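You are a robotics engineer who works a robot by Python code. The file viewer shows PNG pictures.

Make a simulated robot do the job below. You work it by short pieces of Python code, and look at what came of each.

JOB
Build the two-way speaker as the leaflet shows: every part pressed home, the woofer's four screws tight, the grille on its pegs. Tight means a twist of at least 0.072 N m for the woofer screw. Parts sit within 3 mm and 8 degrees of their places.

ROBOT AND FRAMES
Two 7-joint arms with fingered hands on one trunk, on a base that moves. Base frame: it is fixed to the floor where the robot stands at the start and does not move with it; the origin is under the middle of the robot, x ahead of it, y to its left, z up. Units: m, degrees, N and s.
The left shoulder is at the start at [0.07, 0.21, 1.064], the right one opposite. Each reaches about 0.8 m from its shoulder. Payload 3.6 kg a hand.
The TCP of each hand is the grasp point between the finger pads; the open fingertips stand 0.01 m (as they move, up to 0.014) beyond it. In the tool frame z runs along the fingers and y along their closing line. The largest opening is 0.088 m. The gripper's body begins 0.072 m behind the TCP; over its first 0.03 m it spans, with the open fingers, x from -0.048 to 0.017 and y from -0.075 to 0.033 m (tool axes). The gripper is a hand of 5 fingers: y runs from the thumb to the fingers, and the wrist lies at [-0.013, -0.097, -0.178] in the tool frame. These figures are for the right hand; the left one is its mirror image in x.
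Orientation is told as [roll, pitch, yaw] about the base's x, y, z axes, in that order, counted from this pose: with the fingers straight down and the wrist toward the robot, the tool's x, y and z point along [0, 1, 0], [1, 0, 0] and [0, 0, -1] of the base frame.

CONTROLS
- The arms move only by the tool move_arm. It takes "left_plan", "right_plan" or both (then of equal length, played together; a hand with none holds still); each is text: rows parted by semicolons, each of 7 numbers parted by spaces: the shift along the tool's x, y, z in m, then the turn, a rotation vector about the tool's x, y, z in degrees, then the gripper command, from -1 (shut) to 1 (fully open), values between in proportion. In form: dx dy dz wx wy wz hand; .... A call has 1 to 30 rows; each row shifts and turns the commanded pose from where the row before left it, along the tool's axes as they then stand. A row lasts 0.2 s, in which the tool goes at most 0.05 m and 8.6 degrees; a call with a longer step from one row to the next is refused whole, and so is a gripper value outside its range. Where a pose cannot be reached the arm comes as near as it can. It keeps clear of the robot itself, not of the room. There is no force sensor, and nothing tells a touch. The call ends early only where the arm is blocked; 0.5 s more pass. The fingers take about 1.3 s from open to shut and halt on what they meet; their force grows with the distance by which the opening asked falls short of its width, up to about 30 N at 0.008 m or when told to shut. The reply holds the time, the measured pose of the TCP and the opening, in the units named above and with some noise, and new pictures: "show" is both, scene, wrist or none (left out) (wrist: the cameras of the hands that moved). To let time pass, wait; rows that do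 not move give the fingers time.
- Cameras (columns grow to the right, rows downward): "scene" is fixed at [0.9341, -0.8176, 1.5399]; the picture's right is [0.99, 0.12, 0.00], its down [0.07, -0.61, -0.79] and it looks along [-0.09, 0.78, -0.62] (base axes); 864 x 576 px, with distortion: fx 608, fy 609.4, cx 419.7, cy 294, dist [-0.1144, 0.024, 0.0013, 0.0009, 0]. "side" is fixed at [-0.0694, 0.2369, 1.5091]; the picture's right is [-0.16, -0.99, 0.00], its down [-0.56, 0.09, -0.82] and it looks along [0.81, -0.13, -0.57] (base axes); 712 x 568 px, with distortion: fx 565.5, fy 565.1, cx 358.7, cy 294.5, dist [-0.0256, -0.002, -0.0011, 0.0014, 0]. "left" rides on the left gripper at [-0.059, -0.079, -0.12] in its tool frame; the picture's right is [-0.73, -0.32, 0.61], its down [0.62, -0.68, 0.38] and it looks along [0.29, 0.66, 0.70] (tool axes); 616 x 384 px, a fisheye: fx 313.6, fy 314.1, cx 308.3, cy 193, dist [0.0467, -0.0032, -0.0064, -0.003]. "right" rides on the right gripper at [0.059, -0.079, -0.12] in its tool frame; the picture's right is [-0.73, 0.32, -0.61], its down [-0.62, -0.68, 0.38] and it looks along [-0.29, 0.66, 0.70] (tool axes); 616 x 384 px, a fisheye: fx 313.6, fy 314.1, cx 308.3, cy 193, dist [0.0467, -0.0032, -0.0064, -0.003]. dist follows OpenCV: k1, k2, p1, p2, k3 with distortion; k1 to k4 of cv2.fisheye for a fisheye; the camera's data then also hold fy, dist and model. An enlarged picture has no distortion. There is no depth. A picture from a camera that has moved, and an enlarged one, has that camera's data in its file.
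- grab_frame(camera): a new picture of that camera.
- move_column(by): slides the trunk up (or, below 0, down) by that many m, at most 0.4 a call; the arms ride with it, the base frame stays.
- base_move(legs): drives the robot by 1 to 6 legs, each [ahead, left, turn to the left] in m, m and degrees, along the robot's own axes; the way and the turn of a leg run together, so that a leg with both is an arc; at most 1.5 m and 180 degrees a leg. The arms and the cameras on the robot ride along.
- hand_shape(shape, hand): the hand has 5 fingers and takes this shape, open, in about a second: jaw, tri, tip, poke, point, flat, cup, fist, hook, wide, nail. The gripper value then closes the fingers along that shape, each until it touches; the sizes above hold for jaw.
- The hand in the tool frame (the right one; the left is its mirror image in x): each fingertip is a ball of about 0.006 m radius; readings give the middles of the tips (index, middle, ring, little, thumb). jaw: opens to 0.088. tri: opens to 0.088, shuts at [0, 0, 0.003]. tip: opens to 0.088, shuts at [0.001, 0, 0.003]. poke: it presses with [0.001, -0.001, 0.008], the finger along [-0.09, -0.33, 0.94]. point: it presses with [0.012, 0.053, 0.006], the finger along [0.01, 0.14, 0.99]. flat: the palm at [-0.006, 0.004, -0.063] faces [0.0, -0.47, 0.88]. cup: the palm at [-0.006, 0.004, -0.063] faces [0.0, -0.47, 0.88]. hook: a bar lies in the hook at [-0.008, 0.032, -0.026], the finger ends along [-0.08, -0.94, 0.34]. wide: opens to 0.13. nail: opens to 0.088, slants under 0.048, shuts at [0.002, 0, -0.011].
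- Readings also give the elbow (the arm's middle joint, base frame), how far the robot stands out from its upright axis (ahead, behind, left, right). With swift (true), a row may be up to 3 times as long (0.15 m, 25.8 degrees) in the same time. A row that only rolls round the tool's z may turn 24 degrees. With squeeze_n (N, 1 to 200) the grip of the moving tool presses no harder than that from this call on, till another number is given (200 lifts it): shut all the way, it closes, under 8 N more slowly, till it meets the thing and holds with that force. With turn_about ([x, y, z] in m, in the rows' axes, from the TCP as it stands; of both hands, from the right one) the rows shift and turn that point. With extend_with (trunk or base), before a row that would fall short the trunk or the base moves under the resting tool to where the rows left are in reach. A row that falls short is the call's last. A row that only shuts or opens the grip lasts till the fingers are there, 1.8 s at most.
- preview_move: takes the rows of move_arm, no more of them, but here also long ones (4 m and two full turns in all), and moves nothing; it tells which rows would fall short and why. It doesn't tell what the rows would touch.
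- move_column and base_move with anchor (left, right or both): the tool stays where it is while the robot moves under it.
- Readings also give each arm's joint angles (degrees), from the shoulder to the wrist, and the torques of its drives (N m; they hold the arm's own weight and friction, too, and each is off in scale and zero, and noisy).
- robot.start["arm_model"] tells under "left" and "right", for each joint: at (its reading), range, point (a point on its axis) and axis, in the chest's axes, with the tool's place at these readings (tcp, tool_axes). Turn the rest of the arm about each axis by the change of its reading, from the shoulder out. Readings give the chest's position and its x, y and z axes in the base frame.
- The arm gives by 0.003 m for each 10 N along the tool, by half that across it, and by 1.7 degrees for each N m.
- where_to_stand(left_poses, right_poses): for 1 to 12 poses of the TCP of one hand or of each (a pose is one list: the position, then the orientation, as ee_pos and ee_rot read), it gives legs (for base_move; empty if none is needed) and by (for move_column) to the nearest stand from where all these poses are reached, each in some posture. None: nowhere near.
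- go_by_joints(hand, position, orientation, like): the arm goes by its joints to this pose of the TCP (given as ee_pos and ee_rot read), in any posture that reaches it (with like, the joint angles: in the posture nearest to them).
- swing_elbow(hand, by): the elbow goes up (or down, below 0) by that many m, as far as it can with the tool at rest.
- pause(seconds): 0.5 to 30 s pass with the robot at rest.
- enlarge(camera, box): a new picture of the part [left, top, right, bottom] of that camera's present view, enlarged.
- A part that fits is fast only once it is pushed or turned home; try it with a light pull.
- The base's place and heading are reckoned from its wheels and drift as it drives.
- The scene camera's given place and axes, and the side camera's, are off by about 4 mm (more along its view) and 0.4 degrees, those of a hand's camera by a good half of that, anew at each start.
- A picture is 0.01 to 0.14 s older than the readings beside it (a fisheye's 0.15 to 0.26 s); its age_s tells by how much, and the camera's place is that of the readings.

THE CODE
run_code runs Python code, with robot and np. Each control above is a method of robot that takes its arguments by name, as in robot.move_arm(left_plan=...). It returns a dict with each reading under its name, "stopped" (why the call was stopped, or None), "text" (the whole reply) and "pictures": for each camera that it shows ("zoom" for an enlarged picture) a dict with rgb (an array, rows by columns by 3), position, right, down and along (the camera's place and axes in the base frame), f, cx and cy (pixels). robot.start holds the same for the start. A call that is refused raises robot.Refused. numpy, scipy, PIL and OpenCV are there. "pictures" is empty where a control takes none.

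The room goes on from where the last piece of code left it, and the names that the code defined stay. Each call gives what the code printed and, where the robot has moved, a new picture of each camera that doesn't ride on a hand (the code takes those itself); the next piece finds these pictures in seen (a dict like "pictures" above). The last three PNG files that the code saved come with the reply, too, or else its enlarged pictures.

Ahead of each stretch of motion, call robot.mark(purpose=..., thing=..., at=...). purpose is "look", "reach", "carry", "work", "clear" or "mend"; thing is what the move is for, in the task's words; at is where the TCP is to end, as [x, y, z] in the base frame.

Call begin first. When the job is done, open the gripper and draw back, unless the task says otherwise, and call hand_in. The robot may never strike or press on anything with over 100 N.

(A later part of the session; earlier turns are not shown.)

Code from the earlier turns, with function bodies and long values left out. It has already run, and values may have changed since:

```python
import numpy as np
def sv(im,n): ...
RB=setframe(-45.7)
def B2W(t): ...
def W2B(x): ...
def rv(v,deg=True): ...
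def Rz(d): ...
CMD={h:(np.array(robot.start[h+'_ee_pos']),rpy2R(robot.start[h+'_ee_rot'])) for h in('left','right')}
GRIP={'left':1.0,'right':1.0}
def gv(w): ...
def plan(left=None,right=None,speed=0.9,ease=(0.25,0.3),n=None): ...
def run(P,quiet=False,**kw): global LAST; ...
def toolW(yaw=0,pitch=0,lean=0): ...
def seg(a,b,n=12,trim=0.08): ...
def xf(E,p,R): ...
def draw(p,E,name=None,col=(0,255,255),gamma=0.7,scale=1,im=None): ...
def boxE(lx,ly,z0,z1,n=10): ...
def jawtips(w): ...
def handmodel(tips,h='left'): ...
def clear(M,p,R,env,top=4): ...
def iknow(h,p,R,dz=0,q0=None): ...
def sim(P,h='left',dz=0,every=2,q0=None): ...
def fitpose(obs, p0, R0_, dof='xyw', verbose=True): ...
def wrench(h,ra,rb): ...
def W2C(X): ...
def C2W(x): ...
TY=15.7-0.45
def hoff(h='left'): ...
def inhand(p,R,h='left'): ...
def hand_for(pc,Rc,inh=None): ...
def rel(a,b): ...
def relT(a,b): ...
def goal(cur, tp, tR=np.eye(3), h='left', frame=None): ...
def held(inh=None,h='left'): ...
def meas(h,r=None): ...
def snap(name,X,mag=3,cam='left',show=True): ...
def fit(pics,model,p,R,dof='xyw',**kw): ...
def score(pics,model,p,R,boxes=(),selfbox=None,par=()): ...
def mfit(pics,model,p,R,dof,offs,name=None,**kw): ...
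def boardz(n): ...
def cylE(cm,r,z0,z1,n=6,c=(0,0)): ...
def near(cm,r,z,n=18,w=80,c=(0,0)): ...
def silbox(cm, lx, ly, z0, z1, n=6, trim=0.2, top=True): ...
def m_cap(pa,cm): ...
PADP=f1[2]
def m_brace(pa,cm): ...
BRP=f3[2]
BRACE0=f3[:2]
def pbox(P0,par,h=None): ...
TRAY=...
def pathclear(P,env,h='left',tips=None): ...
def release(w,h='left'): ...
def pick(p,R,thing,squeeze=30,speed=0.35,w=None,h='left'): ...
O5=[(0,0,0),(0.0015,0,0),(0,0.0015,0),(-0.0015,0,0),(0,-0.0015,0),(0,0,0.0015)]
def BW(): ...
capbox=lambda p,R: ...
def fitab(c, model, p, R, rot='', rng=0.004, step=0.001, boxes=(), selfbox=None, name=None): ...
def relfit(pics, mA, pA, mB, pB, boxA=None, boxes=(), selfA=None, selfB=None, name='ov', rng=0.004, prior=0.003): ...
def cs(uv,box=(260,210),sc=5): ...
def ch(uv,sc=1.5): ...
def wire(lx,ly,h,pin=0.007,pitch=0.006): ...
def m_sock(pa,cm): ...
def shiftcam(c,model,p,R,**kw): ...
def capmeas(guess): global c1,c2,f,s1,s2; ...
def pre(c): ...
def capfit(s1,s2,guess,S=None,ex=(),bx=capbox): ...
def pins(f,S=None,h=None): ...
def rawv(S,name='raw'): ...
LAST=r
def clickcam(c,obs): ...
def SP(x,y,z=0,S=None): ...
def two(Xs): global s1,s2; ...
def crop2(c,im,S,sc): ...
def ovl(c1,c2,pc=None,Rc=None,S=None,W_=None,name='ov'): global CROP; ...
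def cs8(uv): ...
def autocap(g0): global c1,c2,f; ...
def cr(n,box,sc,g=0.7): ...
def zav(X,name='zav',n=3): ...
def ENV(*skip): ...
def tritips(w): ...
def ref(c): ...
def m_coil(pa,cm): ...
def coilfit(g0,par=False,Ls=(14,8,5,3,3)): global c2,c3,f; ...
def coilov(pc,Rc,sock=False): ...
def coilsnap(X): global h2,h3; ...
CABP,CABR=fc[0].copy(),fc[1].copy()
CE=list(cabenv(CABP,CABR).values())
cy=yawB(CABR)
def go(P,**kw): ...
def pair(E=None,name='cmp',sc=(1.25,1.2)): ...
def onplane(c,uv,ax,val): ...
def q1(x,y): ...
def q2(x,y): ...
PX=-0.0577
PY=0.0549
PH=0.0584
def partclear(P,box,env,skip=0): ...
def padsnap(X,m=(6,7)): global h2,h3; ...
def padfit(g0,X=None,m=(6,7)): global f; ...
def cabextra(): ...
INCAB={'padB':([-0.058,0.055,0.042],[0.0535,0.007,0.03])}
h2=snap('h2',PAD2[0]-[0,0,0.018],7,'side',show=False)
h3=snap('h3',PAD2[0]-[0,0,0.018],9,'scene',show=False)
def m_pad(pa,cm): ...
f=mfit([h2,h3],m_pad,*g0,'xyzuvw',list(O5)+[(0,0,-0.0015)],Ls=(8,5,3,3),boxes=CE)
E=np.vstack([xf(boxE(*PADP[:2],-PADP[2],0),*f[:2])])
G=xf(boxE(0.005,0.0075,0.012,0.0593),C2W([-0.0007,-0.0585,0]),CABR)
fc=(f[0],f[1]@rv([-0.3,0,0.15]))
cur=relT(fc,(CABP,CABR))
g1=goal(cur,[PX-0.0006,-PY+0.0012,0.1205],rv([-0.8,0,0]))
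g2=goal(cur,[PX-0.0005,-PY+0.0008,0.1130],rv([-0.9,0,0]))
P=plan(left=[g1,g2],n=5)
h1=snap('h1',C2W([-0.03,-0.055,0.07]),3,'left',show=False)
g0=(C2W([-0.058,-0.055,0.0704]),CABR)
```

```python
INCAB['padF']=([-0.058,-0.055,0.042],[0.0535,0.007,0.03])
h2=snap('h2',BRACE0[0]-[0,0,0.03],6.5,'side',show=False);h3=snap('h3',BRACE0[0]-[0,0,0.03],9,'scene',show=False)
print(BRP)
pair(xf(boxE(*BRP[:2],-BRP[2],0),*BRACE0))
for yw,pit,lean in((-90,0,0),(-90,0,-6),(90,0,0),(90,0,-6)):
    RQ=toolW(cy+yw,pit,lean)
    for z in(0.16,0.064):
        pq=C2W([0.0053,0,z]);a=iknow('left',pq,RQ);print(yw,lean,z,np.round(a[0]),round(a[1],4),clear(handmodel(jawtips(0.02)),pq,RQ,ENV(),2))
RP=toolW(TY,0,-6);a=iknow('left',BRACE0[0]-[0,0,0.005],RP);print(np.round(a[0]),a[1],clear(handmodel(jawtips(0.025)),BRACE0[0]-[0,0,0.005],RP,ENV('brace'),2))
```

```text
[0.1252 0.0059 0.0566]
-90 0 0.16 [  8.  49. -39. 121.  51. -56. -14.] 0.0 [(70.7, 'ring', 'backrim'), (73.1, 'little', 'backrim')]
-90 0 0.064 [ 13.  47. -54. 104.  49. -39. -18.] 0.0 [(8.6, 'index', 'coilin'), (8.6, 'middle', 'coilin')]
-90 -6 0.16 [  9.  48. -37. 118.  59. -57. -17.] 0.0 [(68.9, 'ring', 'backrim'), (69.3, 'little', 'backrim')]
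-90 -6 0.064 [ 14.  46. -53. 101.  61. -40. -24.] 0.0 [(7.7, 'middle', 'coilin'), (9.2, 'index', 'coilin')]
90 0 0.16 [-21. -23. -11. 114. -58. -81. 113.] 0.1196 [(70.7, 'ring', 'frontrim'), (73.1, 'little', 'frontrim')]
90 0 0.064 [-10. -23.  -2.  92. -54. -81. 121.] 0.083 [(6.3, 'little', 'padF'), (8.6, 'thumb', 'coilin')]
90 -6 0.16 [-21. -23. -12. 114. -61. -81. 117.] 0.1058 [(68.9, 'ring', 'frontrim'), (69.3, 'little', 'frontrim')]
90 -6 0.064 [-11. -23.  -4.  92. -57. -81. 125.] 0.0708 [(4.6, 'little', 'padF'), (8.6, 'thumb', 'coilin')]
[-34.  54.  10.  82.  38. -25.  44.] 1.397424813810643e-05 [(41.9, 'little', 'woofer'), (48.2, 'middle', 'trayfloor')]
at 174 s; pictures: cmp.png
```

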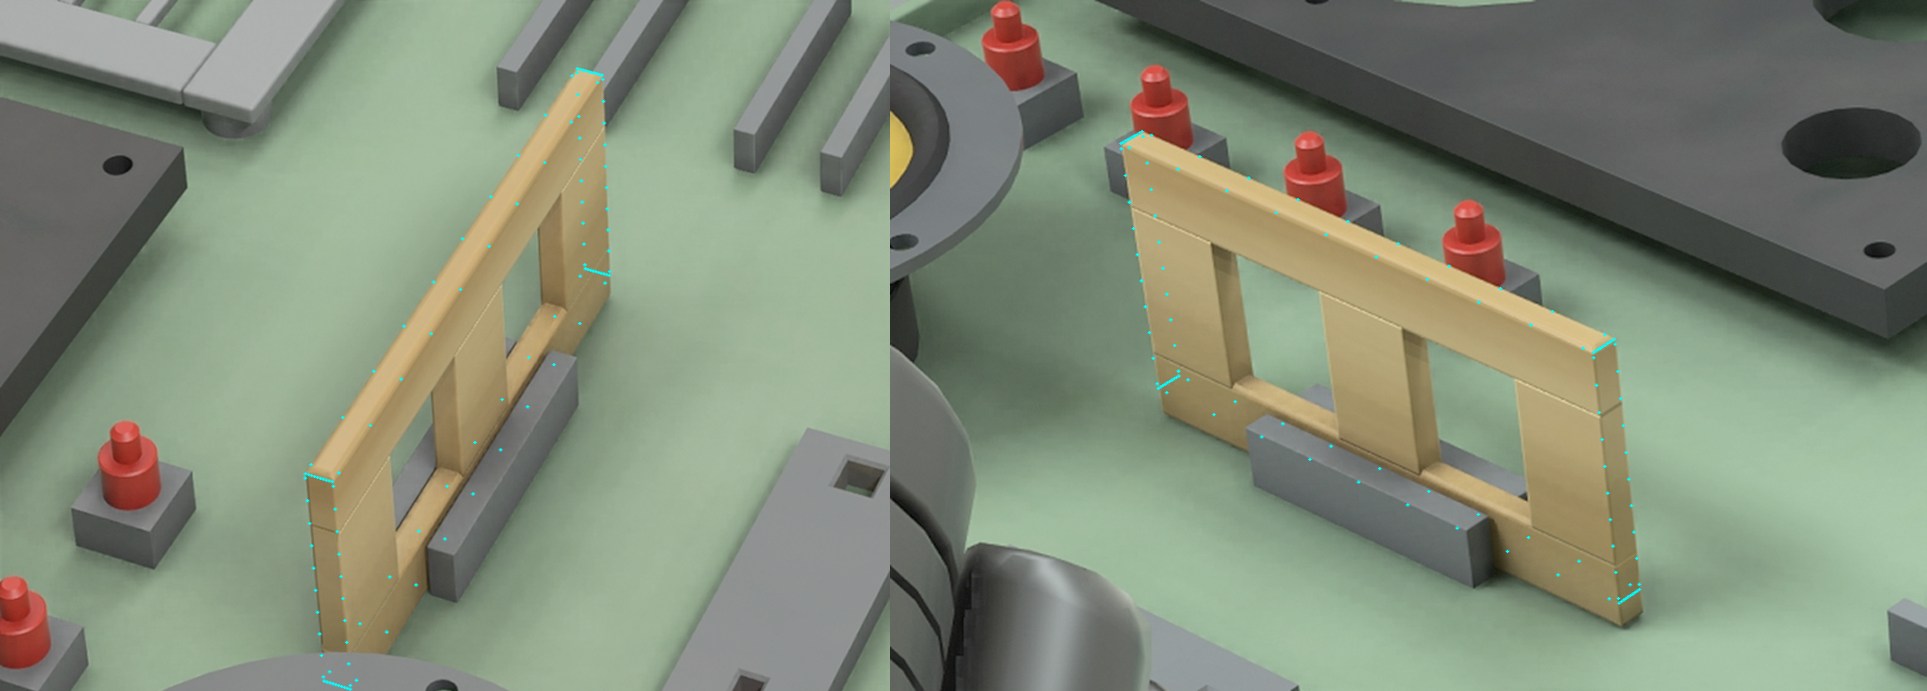

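```python
def m_brace(pa,cm):
    lx,ly,h=pa if len(pa) else BRP;s=np.sign(cm[0]);sy=np.sign(cm[1])
    return np.vstack([silbox(cm,lx,ly,-h,0,n=12,trim=0.08,top=False),seg((s*lx/2,sy*ly/2,0),(s*lx/2,sy*ly/2,-h),10,0.1),seg((s*lx/2,-ly/2,0),(s*lx/2,ly/2,0),4,0.25)])
bx=[TRAY['woofer']]+[(BRACE0[0]+BRACE0[1]@[0,s*0.0065,-0.057],BRACE0[1],np.array([0.031,0.004,0.007])) for s in(-1,1)]
fb=fit([h2,h3],m_brace,*BRACE0,'xyzw',Ls=(8,5,3,3),par=[0.1245,0.006,0.0625],boxes=bx);print(fb[2])
z1=snap('z1',BRACE0[0]+BRACE0[1]@[0.062,0,-0.035],18,'scene',show=False);z2=snap('z2',BRACE0[0]+BRACE0[1]@[-0.062,0,-0.03],18,'scene',show=False)
E=xf(boxE(*fb[2][:2],-fb[2][2],0,16),*fb[:2])
sv(np.hstack([draw(z2,E,scale=1.1),draw(z1,E,scale=1.1)]),'cmp.png')
```

```text
B [0.2715 0.5793 0.8866] rot [ 0.    0.   15.11] par [0.125  0.0059 0.0617] n [58, 79] med|r| 0.25 in 0.96 sd [0.05 0.05 0.07 0.77 0.13 0.1  0.13]
[0.125  0.0059 0.0617]
at 174 s; pictures: cmp.png
```

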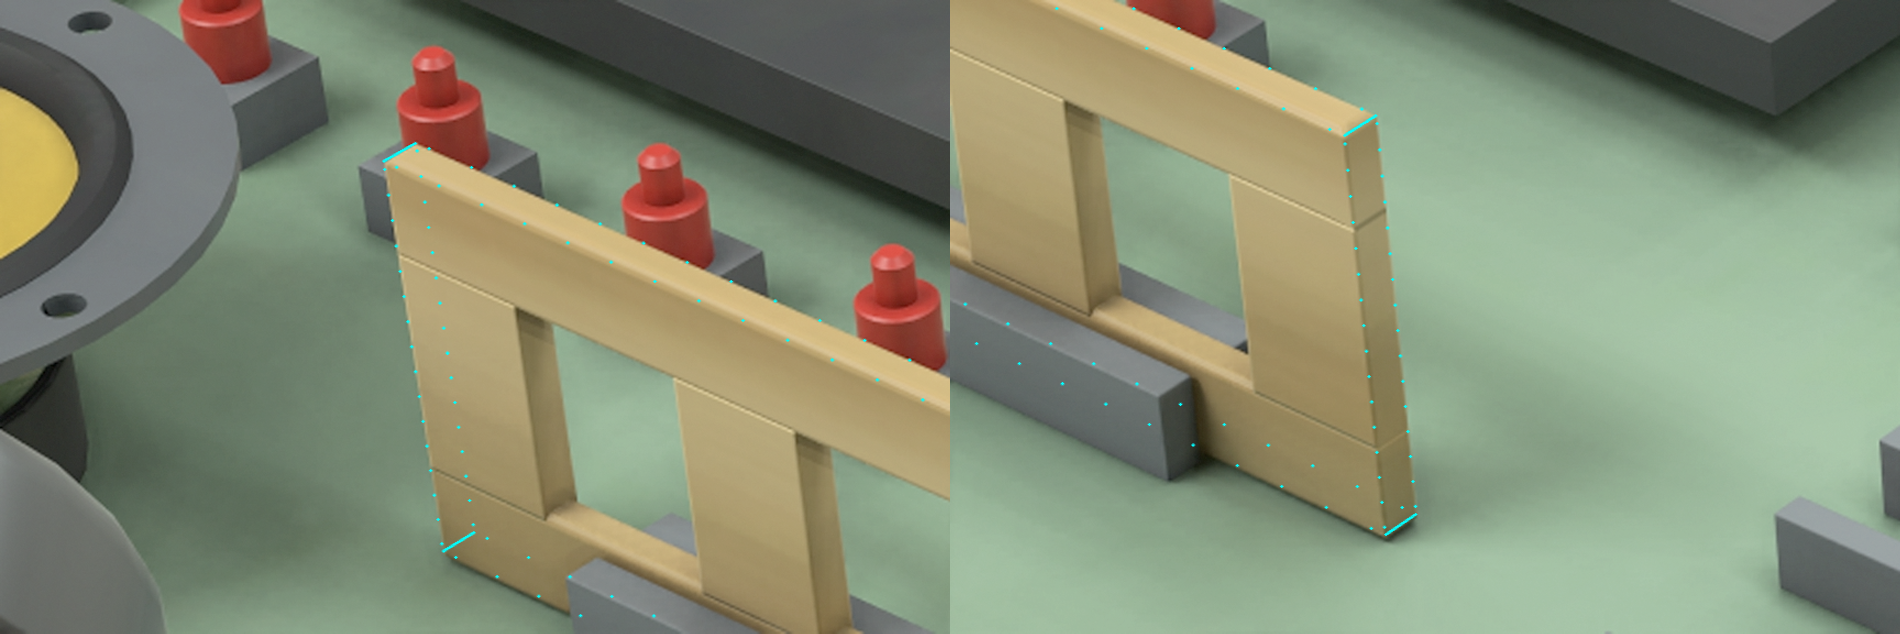

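```python
BRACE0=fb[:2];BRP=fb[2]
tips=np.array(LAST['left_fingertips']);p,R=CMD['left'];ph,Rh=meas('left')
tm=W2C(ph+Rh@tips[1]);ti=W2C(ph+Rh@tips[0]);print(tm,ti)
d=np.array([PX,-0.0535,0.072+0.0065])-np.array([(tm[0]+ti[0])/2,(tm[1]+ti[1])/2,min(tm[2],ti[2])])
pq=p+CABR@d
P=plan(left=[(p+CABR@[d[0]*0.7,d[1]*0.9,-0.003],R),(pq+[0,0,0.008],R),(pq,R)],n=6)
print(pathclear(P,ENV('padF'),tips=tips))
P['left']+=[(pq-[0,0,z],R,GRIP['left']) for z in(0.003,0.005)]
robot.mark(purpose='work',thing='pad',at=[float(x) for x in pq]);r0=LAST
r=go(P)
if r:
    print(wrench('left',r0,r),r['left_fingertips'][:2]);padsnap(C2W([PX,-PY,0.07]),(9,7));pair(xf(boxE(*PADP[:2],-PADP[2],0),*g0))
```

```text
[-0.0648 -0.033   0.1072] [-0.0506 -0.0332  0.1088]
((1.1, 'index', 'front'), 4)
left B [0.6518 0.376  0.9014] err mm [1.5 4.3 1.1] rot err [0.42 0.19 0.26] w 0.0282 q [-33.7, 11.2, -23.2, 124.4, -31.6, -66.8, 61.9] elbow [0.41 0.09 1.11]
t 175.9 chest z 1.3805 stopped None
(array([  0.8693,  -2.4509, -10.7903]), array([0.1755, 0.2023, 0.2865])) [[-0.005, 0.0185, 0.0025], [0.0092, 0.018, 0.0024]]
at 176 s; pictures: scene, side, cmp.png
```

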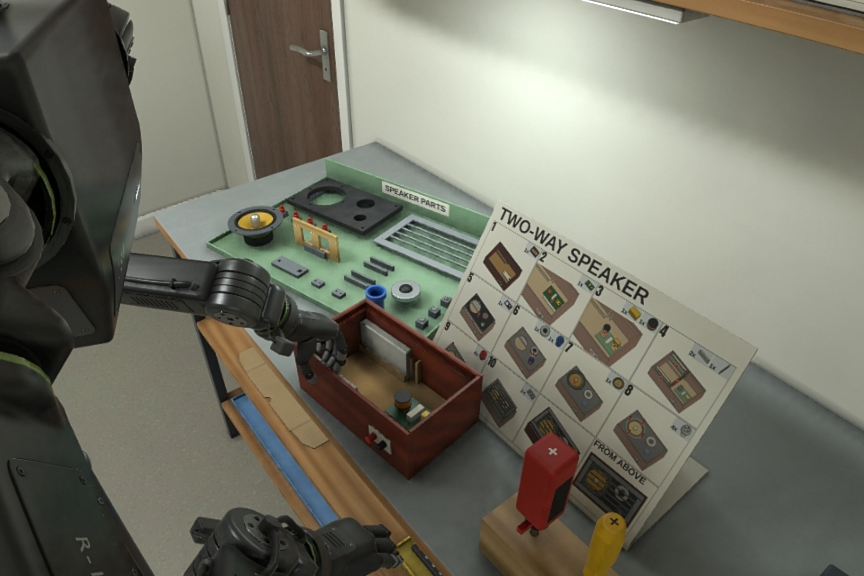

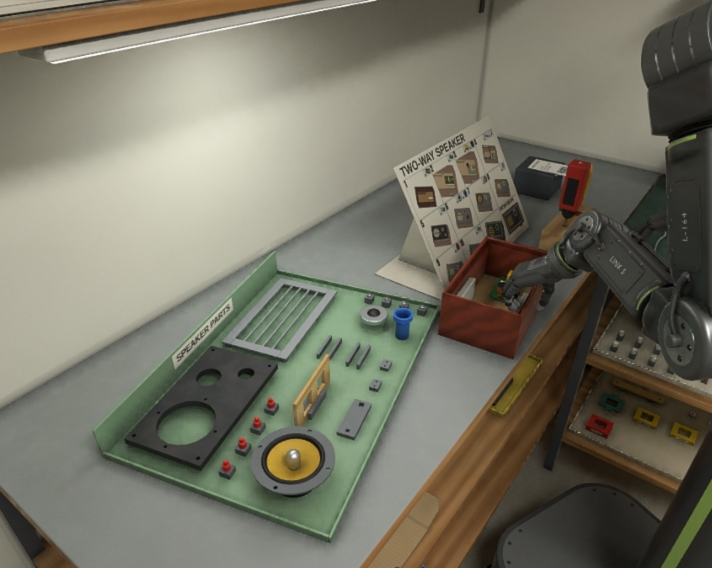

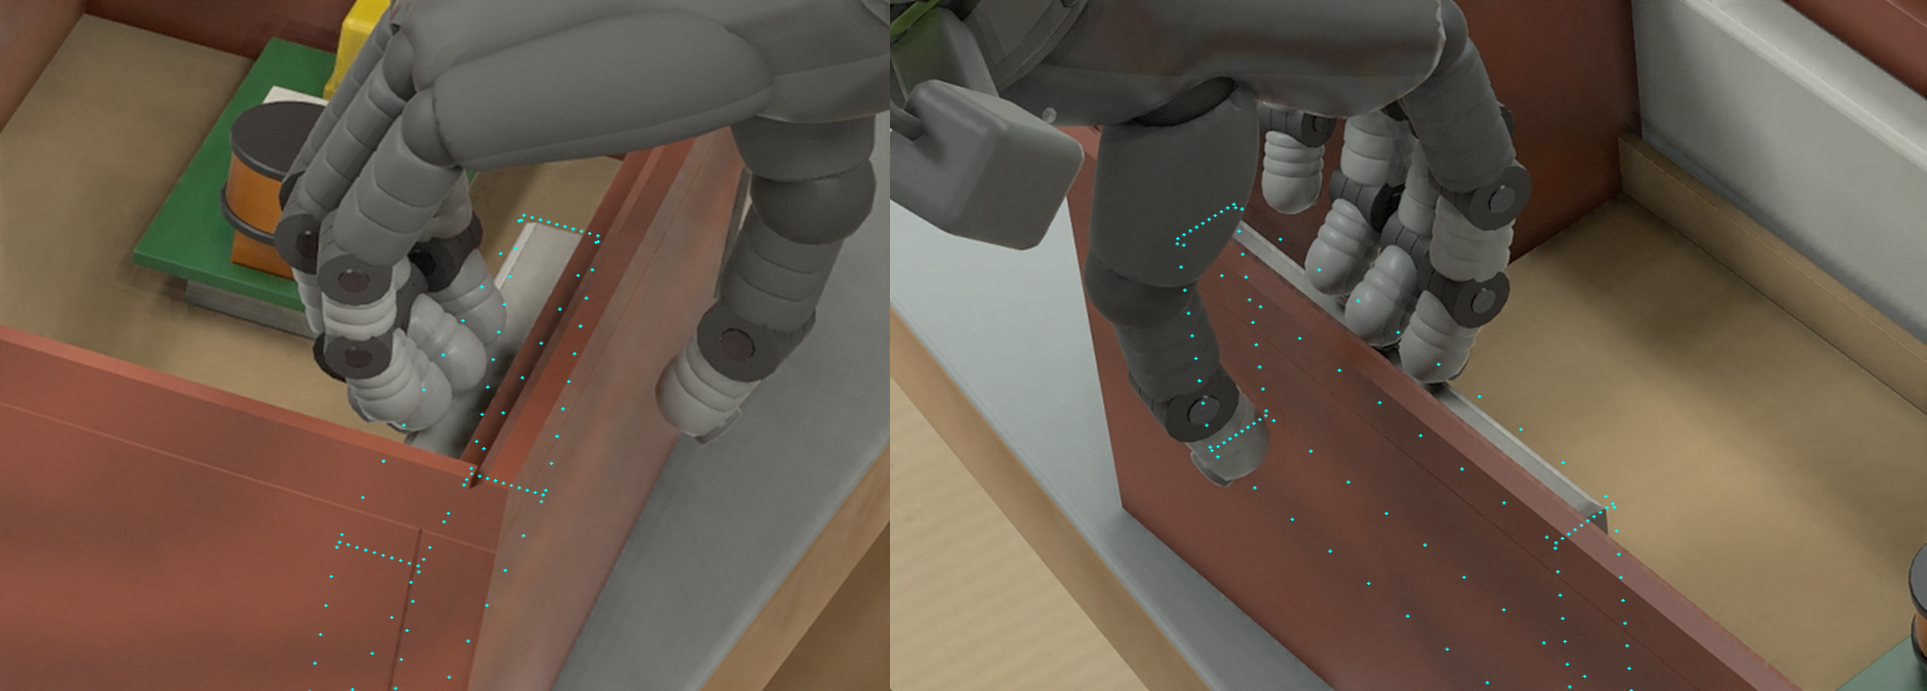

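```python
p,R=CMD['left'];RP=toolW(TY,0,-5)
tg=BRACE0[0]+[0,0,-0.008]-RP@[0.005,0,0.003];pG=tg-B2W([-0.0005,0.002,-0.001])
P=plan(left=[(p+[0,0,0.02]+CABR@[0,0.002,0],R),(p+[0,0,0.055]+B2W([-0.02,0.01,0]),R),(B2W([0.46,0.49,0.96]),toolW(12,0,-5),gv(0.03)),(pG+[0,0,0.04]+B2W([0.008,-0.004,0]),RP),(pG+[0,0,0.018],RP),(pG,RP,gv(0.022))],speed=0.8,ease=(0.2,0.35))
print(len(P['left']),pathclear(P,ENV('padF','brace'),tips=jawtips),pathclear({'left':P['left'][-5:]},{'p':pbox(BRACE0,(0.125,0.006,0.064))},tips=jawtips))
P['left'].append((pG,RP,-1))
robot.mark(purpose='reach',thing='brace',at=[float(x) for x in pG])
r=go(P,squeeze_n=6);print(r['left_fingertips'],W2B(meas('left')[0]-tg))
h2=snap('h2',BRACE0[0]-[0,0,0.02],6,'side',show=False);h3=snap('h3',BRACE0[0]-[0,0,0.02],9,'scene',show=False)
f=mfit([h2,h3],m_brace,*BRACE0,'xyzuvw',O5,Ls=(14,8,5,3,3),boxes=bx);print(rel(f[:2],BRACE0))
pair(xf(boxE(*BRP[:2],-BRP[2],0),*f[:2]))
```

```text
16 ((1.9, 'index', 'front'), 0) ((5.9, 'middle', 'p'), 4)
left B [0.2765 0.5787 0.8821] err mm [-0.   0.2 -0.9] rot err [ 0.13  0.27 -0.13] w 0.0019 q [-32.8, 47.1, 15.5, 83.6, 35.7, -30.1, 36.3] elbow [0.27 0.22 1.2 ]
t 181.6 chest z 1.3817 stopped None
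[[-0.0049, 0.0051, 0.0039], [0.0102, 0.0051, 0.0034], [0.0229, 0.0054, 0.0005], [0.0364, 0.0028, -0.0099], [0.0004, -0.0098, 0.0028]] [ 0.0005 -0.0018  0.0001]
scores [0.85 0.81 0.81 0.81 0.81 0.59] B [0.2722 0.5755 0.8863] rot [ 4.2   0.03 15.94] par [] n [28, 74] med|r| 0.31 in 0.93 sd [0.07 0.1  0.1  2.28 1.67 1.16]
(array([-0.0002, -0.0038, -0.0003]), array([4.2 , 0.03, 0.83]))
at 182 s; pictures: scene, side, cmp.png
```

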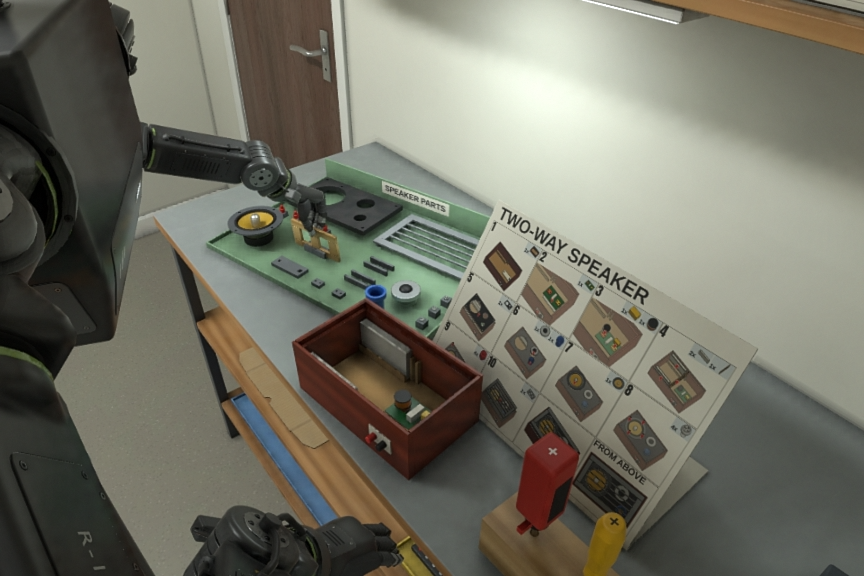

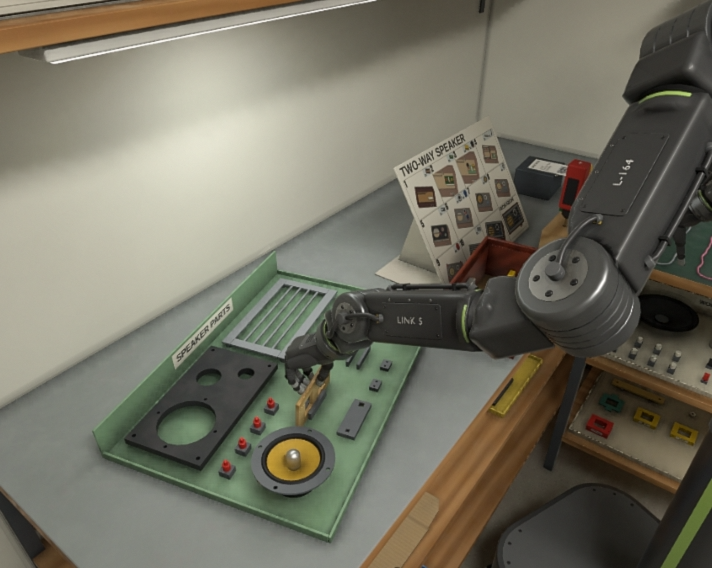

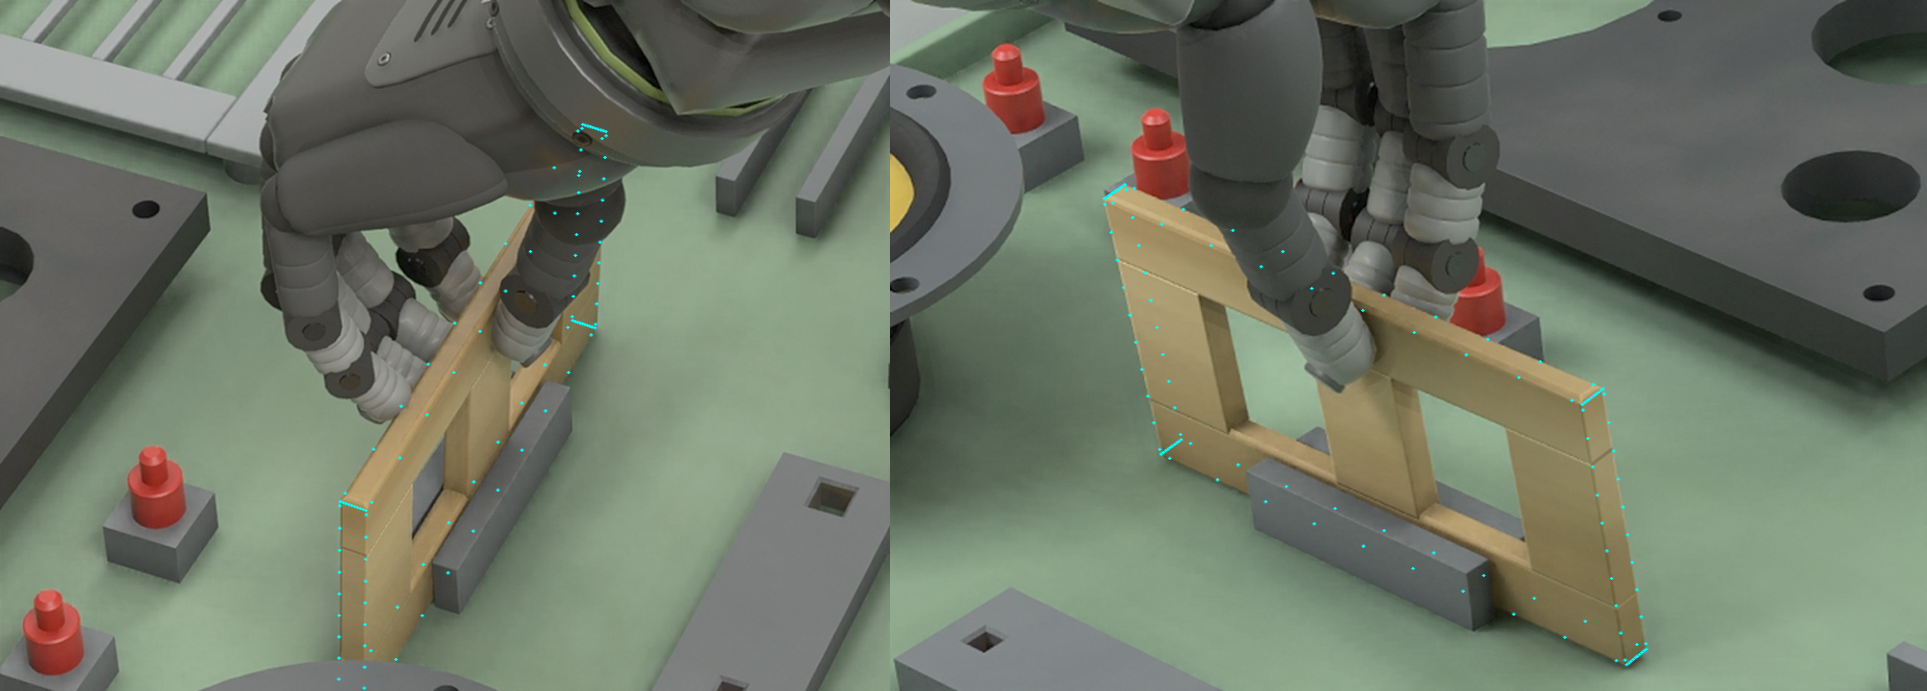

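```python
INH=inhand(*f[:2]);p,R=CMD['left'];TRAY.pop('brace',None)
BX=0.0045;BH=0.0628;RBr=CABR@Rz(-90)
pv,Rv=hand_for(C2W([BX,0,0.0993+0.005+BH]),RBr);pv=pv-B2W([0.001,0.0015,-0.0015])
Rm=hand_for(pv,RB@Rz(-35))[1]
P=plan(left=[(p+[0,0,0.028],R),(p+[0,0,0.075]+B2W([0.025,-0.008,0]),R@rv([0,0,6])),(B2W([0.50,0.51,0.995]),Rm),(pv+[0,0,0.012]+B2W([-0.03,0.003,0]),Rv@rv([0,0,-6])),(pv,Rv)],speed=0.85)
BRB=([0,0,-0.031],[0.0625,0.003,0.032])
print(len(P['left']),pathclear(P,ENV(),tips=LAST['left_fingertips']),partclear(P,BRB,ENV('trayfloor')))
o=sim(P,every=4)
robot.mark(purpose='carry',thing='brace',at=[float(x) for x in hand_for(C2W([BX,0,0.012+BH]),RBr)[0]])
r=go(P);print(r['left_fingertips'])
def bracefit(g0,m=(6,7),Ls=(8,5,3,3),dz=0.035):
    global f
    padsnap(g0[0]-[0,0,dz],m)
    f=mfit([h2,h3],m_brace,*g0,'xyzuvw',O5,Ls=Ls,boxes=list(CE)+[cabextra()[k] for k in('padB','padF')]);print(rel(f[:2],(CABP,RBr)),'pred',rel(g0,(CABP,RBr)))
    print('top',np.round(W2C(f[0])*1000,1),'bottom corners',[np.round(W2C(f[0]+f[1]@[sx*0.0625,0,-BH])*1000,1) for sx in(-1,1)])
    pair(xf(boxE(*BRP[:2],-BRP[2],0),*f[:2]))
bracefit(held(),Ls=(20,14,8,5,3,3))
```

```text
19 ((47.3, 'little', 'woofer'), 0) [(8.7, 'frontrim', 18), (9.9, 'frontrim', 18)]
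0 [-33.  48.  16.  85.  36. -31.  37.] elbow [0.266 0.217 1.199] wrist [0.275 0.477 1.066] err 0.0
4 [-50.  53.  28. 108.  43. -37.  34.] elbow [0.234 0.199 1.252] wrist [0.313 0.462 1.149] err 0.1
8 [-51.  66.  19. 121.  47. -38.  26.] elbow [0.224 0.252 1.287] wrist [0.4   0.458 1.175] err 0.0
12 [-15.  68. -18. 127.  51. -46.  11.] elbow [0.254 0.312 1.256] wrist [0.497 0.455 1.179] err 0.0
16 [  9.  50. -36. 123.  54. -62.  -9.] elbow [0.329 0.344 1.178] wrist [0.597 0.46  1.177] err 0.1
18 [ 11.  46. -39. 119.  55. -63. -13.] elbow [0.347 0.35  1.166] wrist [0.616 0.465 1.167] err 0.0
left B [0.7034 0.4491 0.9822] err mm [-0.1  2.3 -2.4] rot err [0.09 0.01 0.33] w 0.0022 q [11.1, 46.8, -39.3, 119.6, 54.4, -62.5, -13.2] elbow [0.35 0.35 1.17]
t 186.6 chest z 1.3814 stopped None
[[-0.0036, 0.0072, 0.0032], [0.0102, 0.0051, 0.0034], [0.0222, 0.004, -0.0005], [0.0357, 0.0022, -0.0102], [-0.0003, -0.0077, 0.0019]]
scores [0.57 0.46 0.46 0.42 0.41 0.4 ] B [0.7065 0.4545 0.9862] rot [ -6.91  -0.65 -79.27] par [] n [35, 51] med|r| 0.44 in 0.76 sd [0.16 0.26 0.27 3.52 3.54 2.03]
(array([-0.0009,  0.0089,  0.1659]), array([-6.91, -0.65,  3.41])) pred (array([-0.0009,  0.0035,  0.1662]), array([0.01, 0.09, 0.33]))
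top [  8.9   0.9 165.9] bottom corners [array([ -2.4,  62.1, 102.9]), array([  5.1, -62.7, 104.3])]
at 187 s; pictures: scene, side, cmp.png
```

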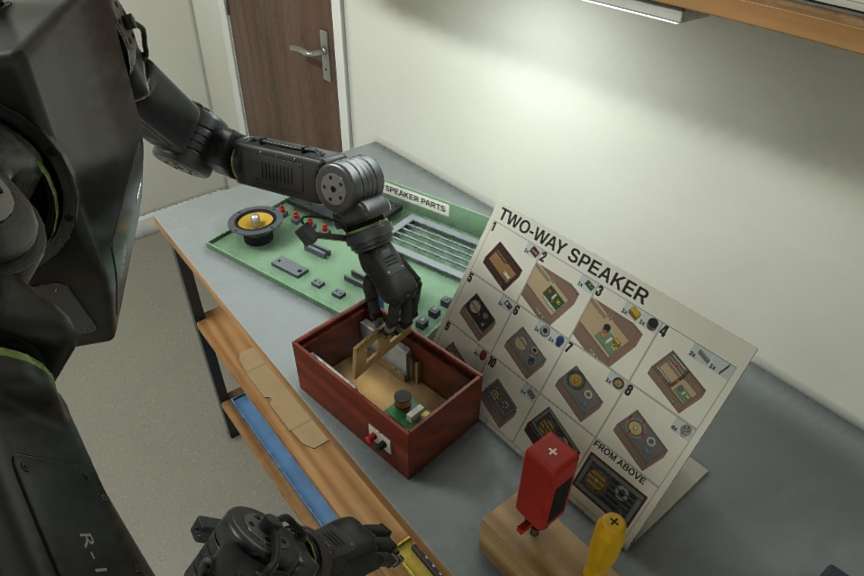

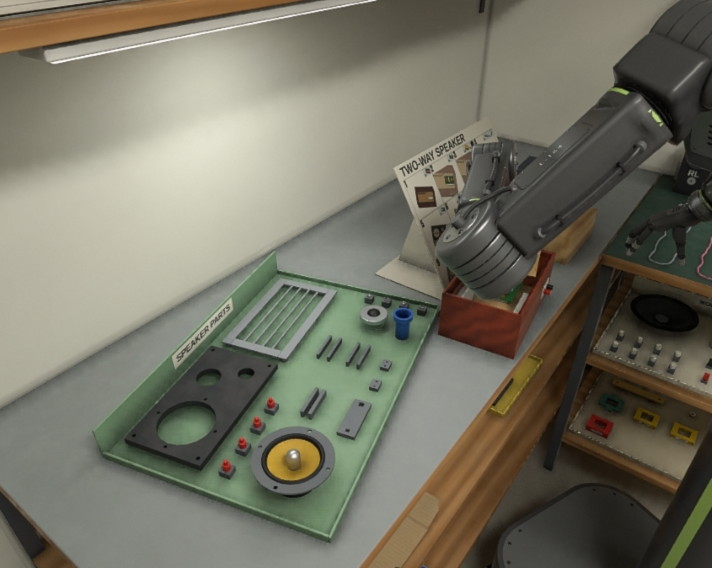

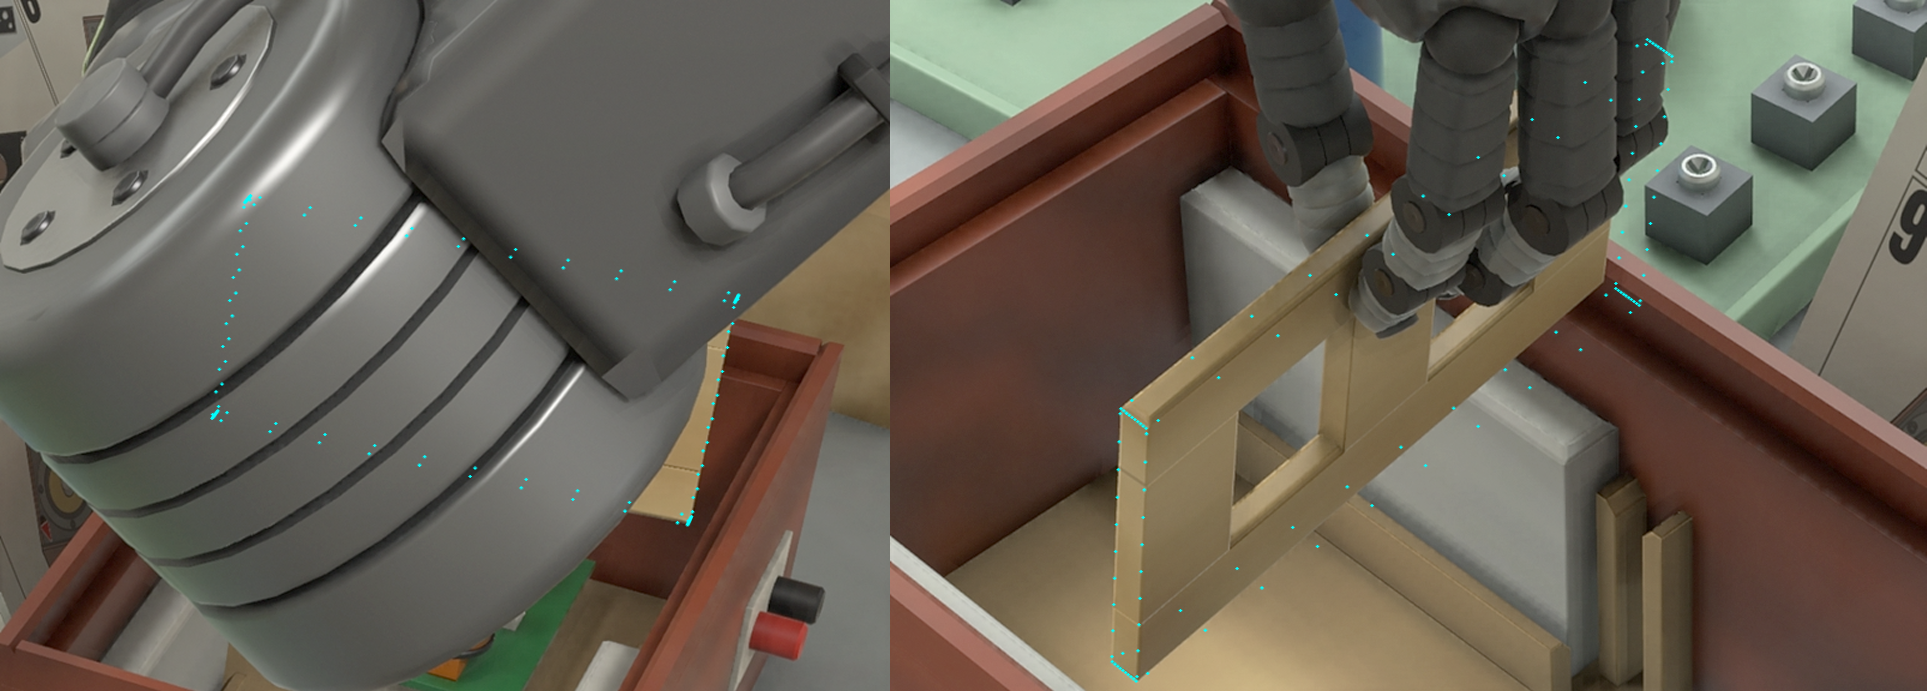

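```python
lx,ly,hb=BRP
obs=[(h3,(lx/2,-ly/2,0),ch((1121-890,409),1.2)),(h3,(lx/2,ly/2,0),ch((1148-890,428),1.2)),(h3,(lx/2,-ly/2,-hb),ch((1112-890,661),1.2)),(h3,(lx/2,ly/2,-hb),ch((1137-890,681),1.2)),(h3,(-lx/2,ly/2,-hb),ch((1604-890,276),1.2)),(h2,(lx/2,-ly/2,-hb),ch((689,522),1.25))]
pc,Rc=fitpose(obs,*f[:2],'xyzuvw');print(rel((pc,Rc),(CABP,RBr)))
f=fit([h2,h3],m_brace,pc,Rc,'xyzuvw',Ls=(5,3,3),boxes=CE);print(rel(f[:2],(CABP,RBr)))
pair(xf(boxE(*BRP[:2],-BRP[2],0),*f[:2]))
h1=snap('h1',f[0]-[0,0,0.04],1.7,'left',show=False)
sv(draw(h1,xf(boxE(*BRP[:2],-BRP[2],0,20),*f[:2]),scale=1.6,gamma=0.55),'ov.png')
```

```text
B [0.7031 0.4533 0.9875] rot [ -7.1689   0.0762 -75.249 ] res [-0.7  0.3  0.3  0.2 -0.4  0.   1.1 -1.1 -0.2  0.4  0.1 -0. ]
(array([-0.0001,  0.0053,  0.1673]), array([-7.17,  0.08,  7.44]))
B [0.7025 0.4535 0.9867] rot [ -7.    -0.24 -75.38] par [] n [35, 60] med|r| 0.21 in 0.99 sd [0.12 0.15 0.15 1.95 2.13 1.62]
(array([-0.0004,  0.0047,  0.1665]), array([-7.  , -0.24,  7.31]))
at 187 s; pictures: cmp.png, ov.png
```

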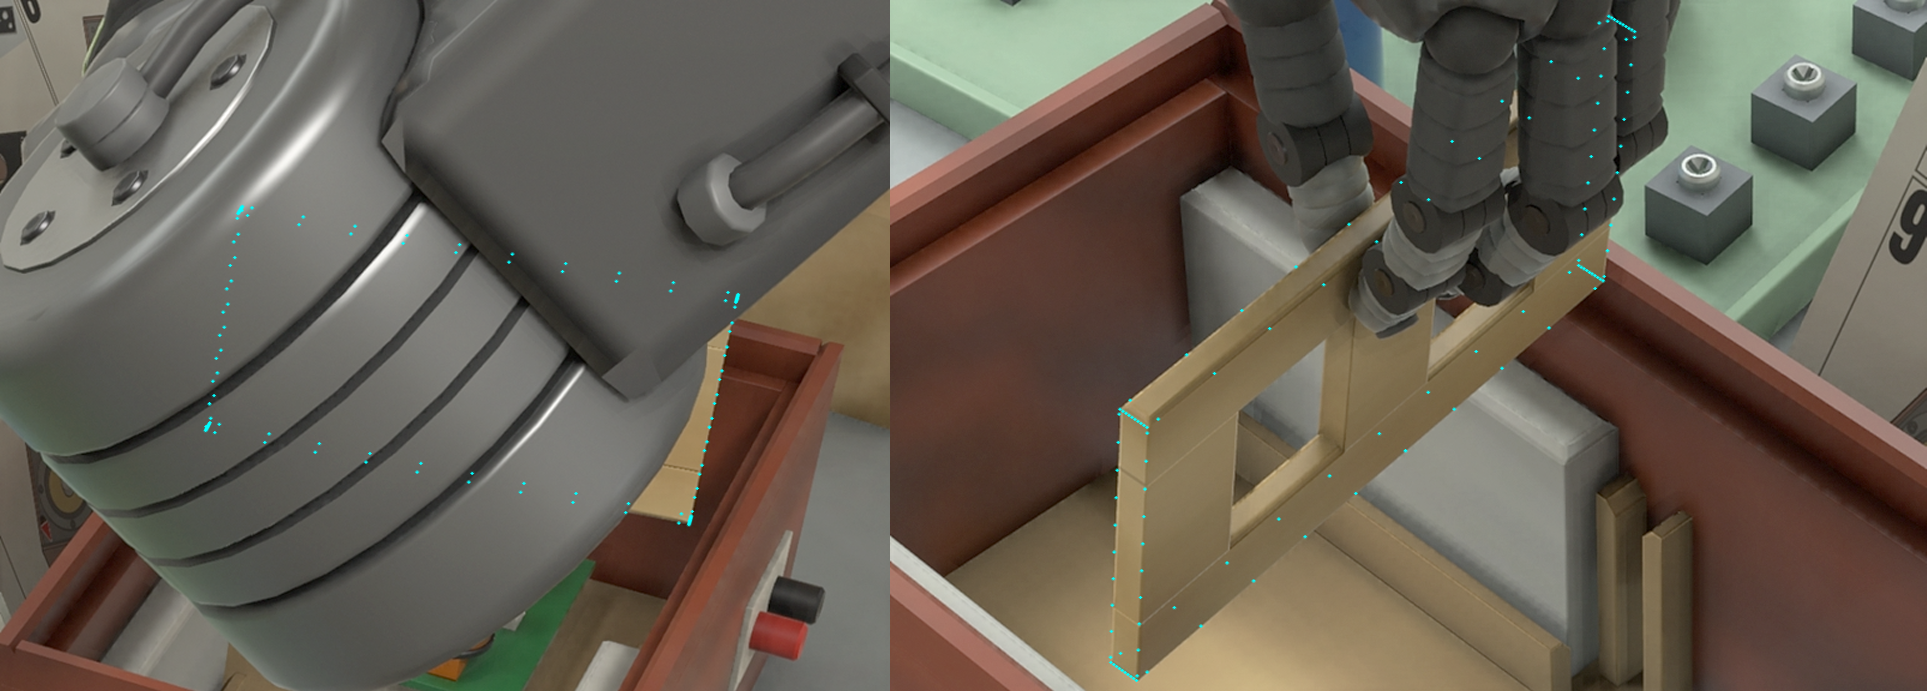

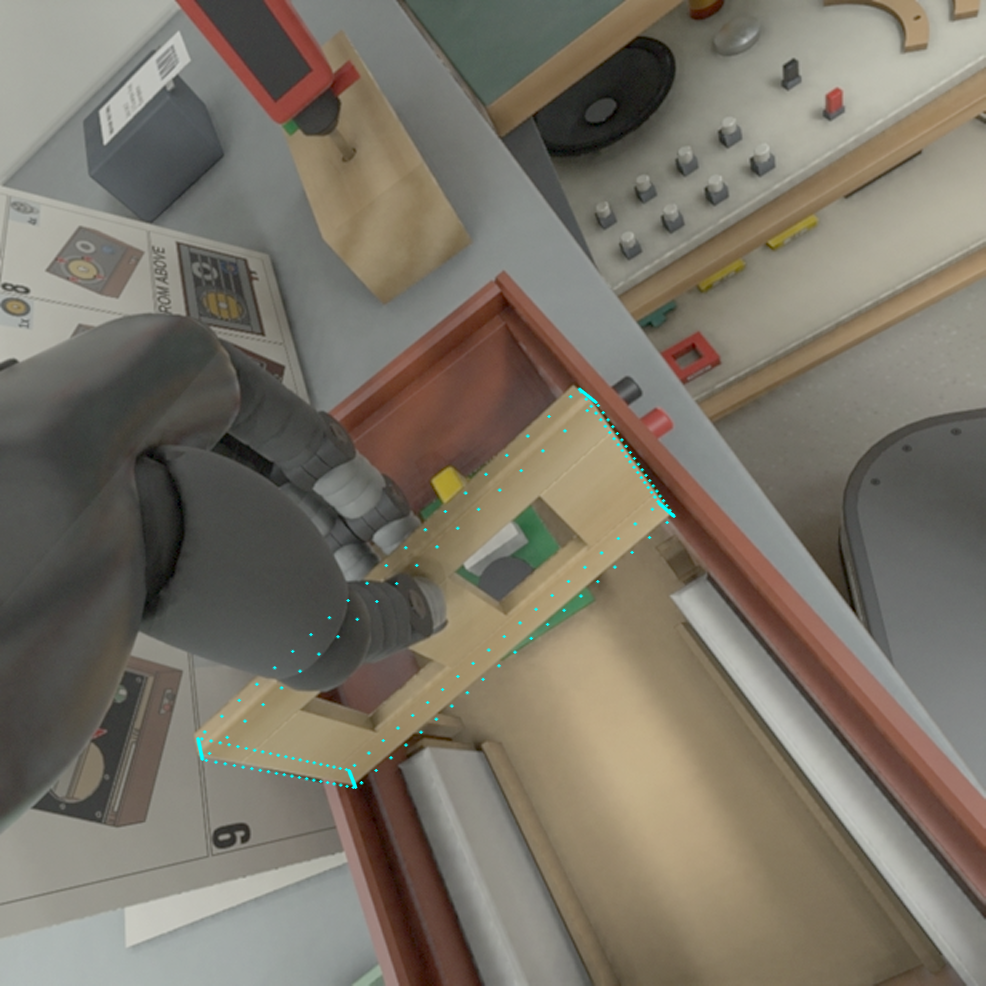

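```python
INH=inhand(*f[:2]);cur=relT(f[:2],(CABP,CABR))
g2=goal(cur,[BX,0,0.0895+BH],Rz(-90))
P=plan(left=[g2],n=5)
r=go(P,squeeze_n=3.5);print(r['left_fingertips'])
def bracefit(g0,m=(6,7),Ls=(8,5,3,3),dz=0.035,rots=((0,0,0),(3,0,0),(-3,0,0),(0,0,3),(0,0,-3))):
    global f
    padsnap(g0[0]-[0,0,dz],m);bxs=list(CE)+[cabextra()[k] for k in('padB','padF')];res=[]
    for w in rots:
        for o in O5[:5]:
            try: ff=fit([h2,h3],m_brace,g0[0]+np.array(o),g0[1]@rv(w),'xyzuvw',Ls=Ls,boxes=bxs,verbose=False);res.append((score([h2,h3],m_brace,ff[0],ff[1],bxs),ff))
            except Exception as e: pass
    res.sort(key=lambda x:-x[0]);print(np.round([x[0] for x in res[:8]],2))
    f=fit([h2,h3],m_brace,*res[0][1][:2],'xyzuvw',Ls=(3,3),boxes=bxs);print(rel(f[:2],(CABP,RBr)),'pred',rel(g0,(CABP,RBr)))
    print('top',np.round(W2C(f[0])*1000,1),'bottom corners',[np.round(W2C(f[0]+f[1]@[sx*0.0625,0,-BH])*1000,1) for sx in(-1,1)])
    pair(xf(boxE(*BRP[:2],-BRP[2],0),*f[:2]))
bracefit(held(),Ls=(14,8,5,3))
h1=snap('h1',f[0]-[0,0,0.06],2,'left',show=False)
sv(draw(h1,xf(boxE(*BRP[:2],-BRP[2],0,20),*f[:2]),scale=1.6,gamma=0.55),'ov.png')
```

```text
left B [0.7026 0.4485 0.968 ] err mm [-0.7  2.1 -2.3] rot err [0.06 0.02 0.49] w 0.0013 q [8.8, 49.0, -39.4, 115.8, 63.7, -52.9, -28.9] elbow [0.33 0.35 1.17]
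t 188.1 chest z 1.3814 stopped None
[[-0.005, 0.0062, 0.0047], [0.0086, 0.0061, 0.0037], [0.0222, 0.004, -0.0005], [0.0357, 0.0022, -0.0102], [0.0008, -0.009, 0.0029]]
[0.81 0.81 0.81 0.81 0.81 0.81 0.81 0.81]
B [0.7008 0.4536 0.9726] rot [  1.14   0.73 -83.85] par [] n [34, 67] med|r| 0.22 in 0.93 sd [0.09 0.14 0.15 2.03 2.15 1.21]
(array([-0.0007,  0.003 ,  0.1523]), array([ 1.14,  0.73, -1.16])) pred (array([0.0001, 0.0038, 0.1523]), array([-0.03,  0.01,  0.15]))
top [  3.    0.7 152.3] bottom corners [array([ 5.5, 63.9, 90.4]), array([  3. , -61. ,  88.8])]
at 188 s; pictures: scene, side, cmp.png, ov.png
```

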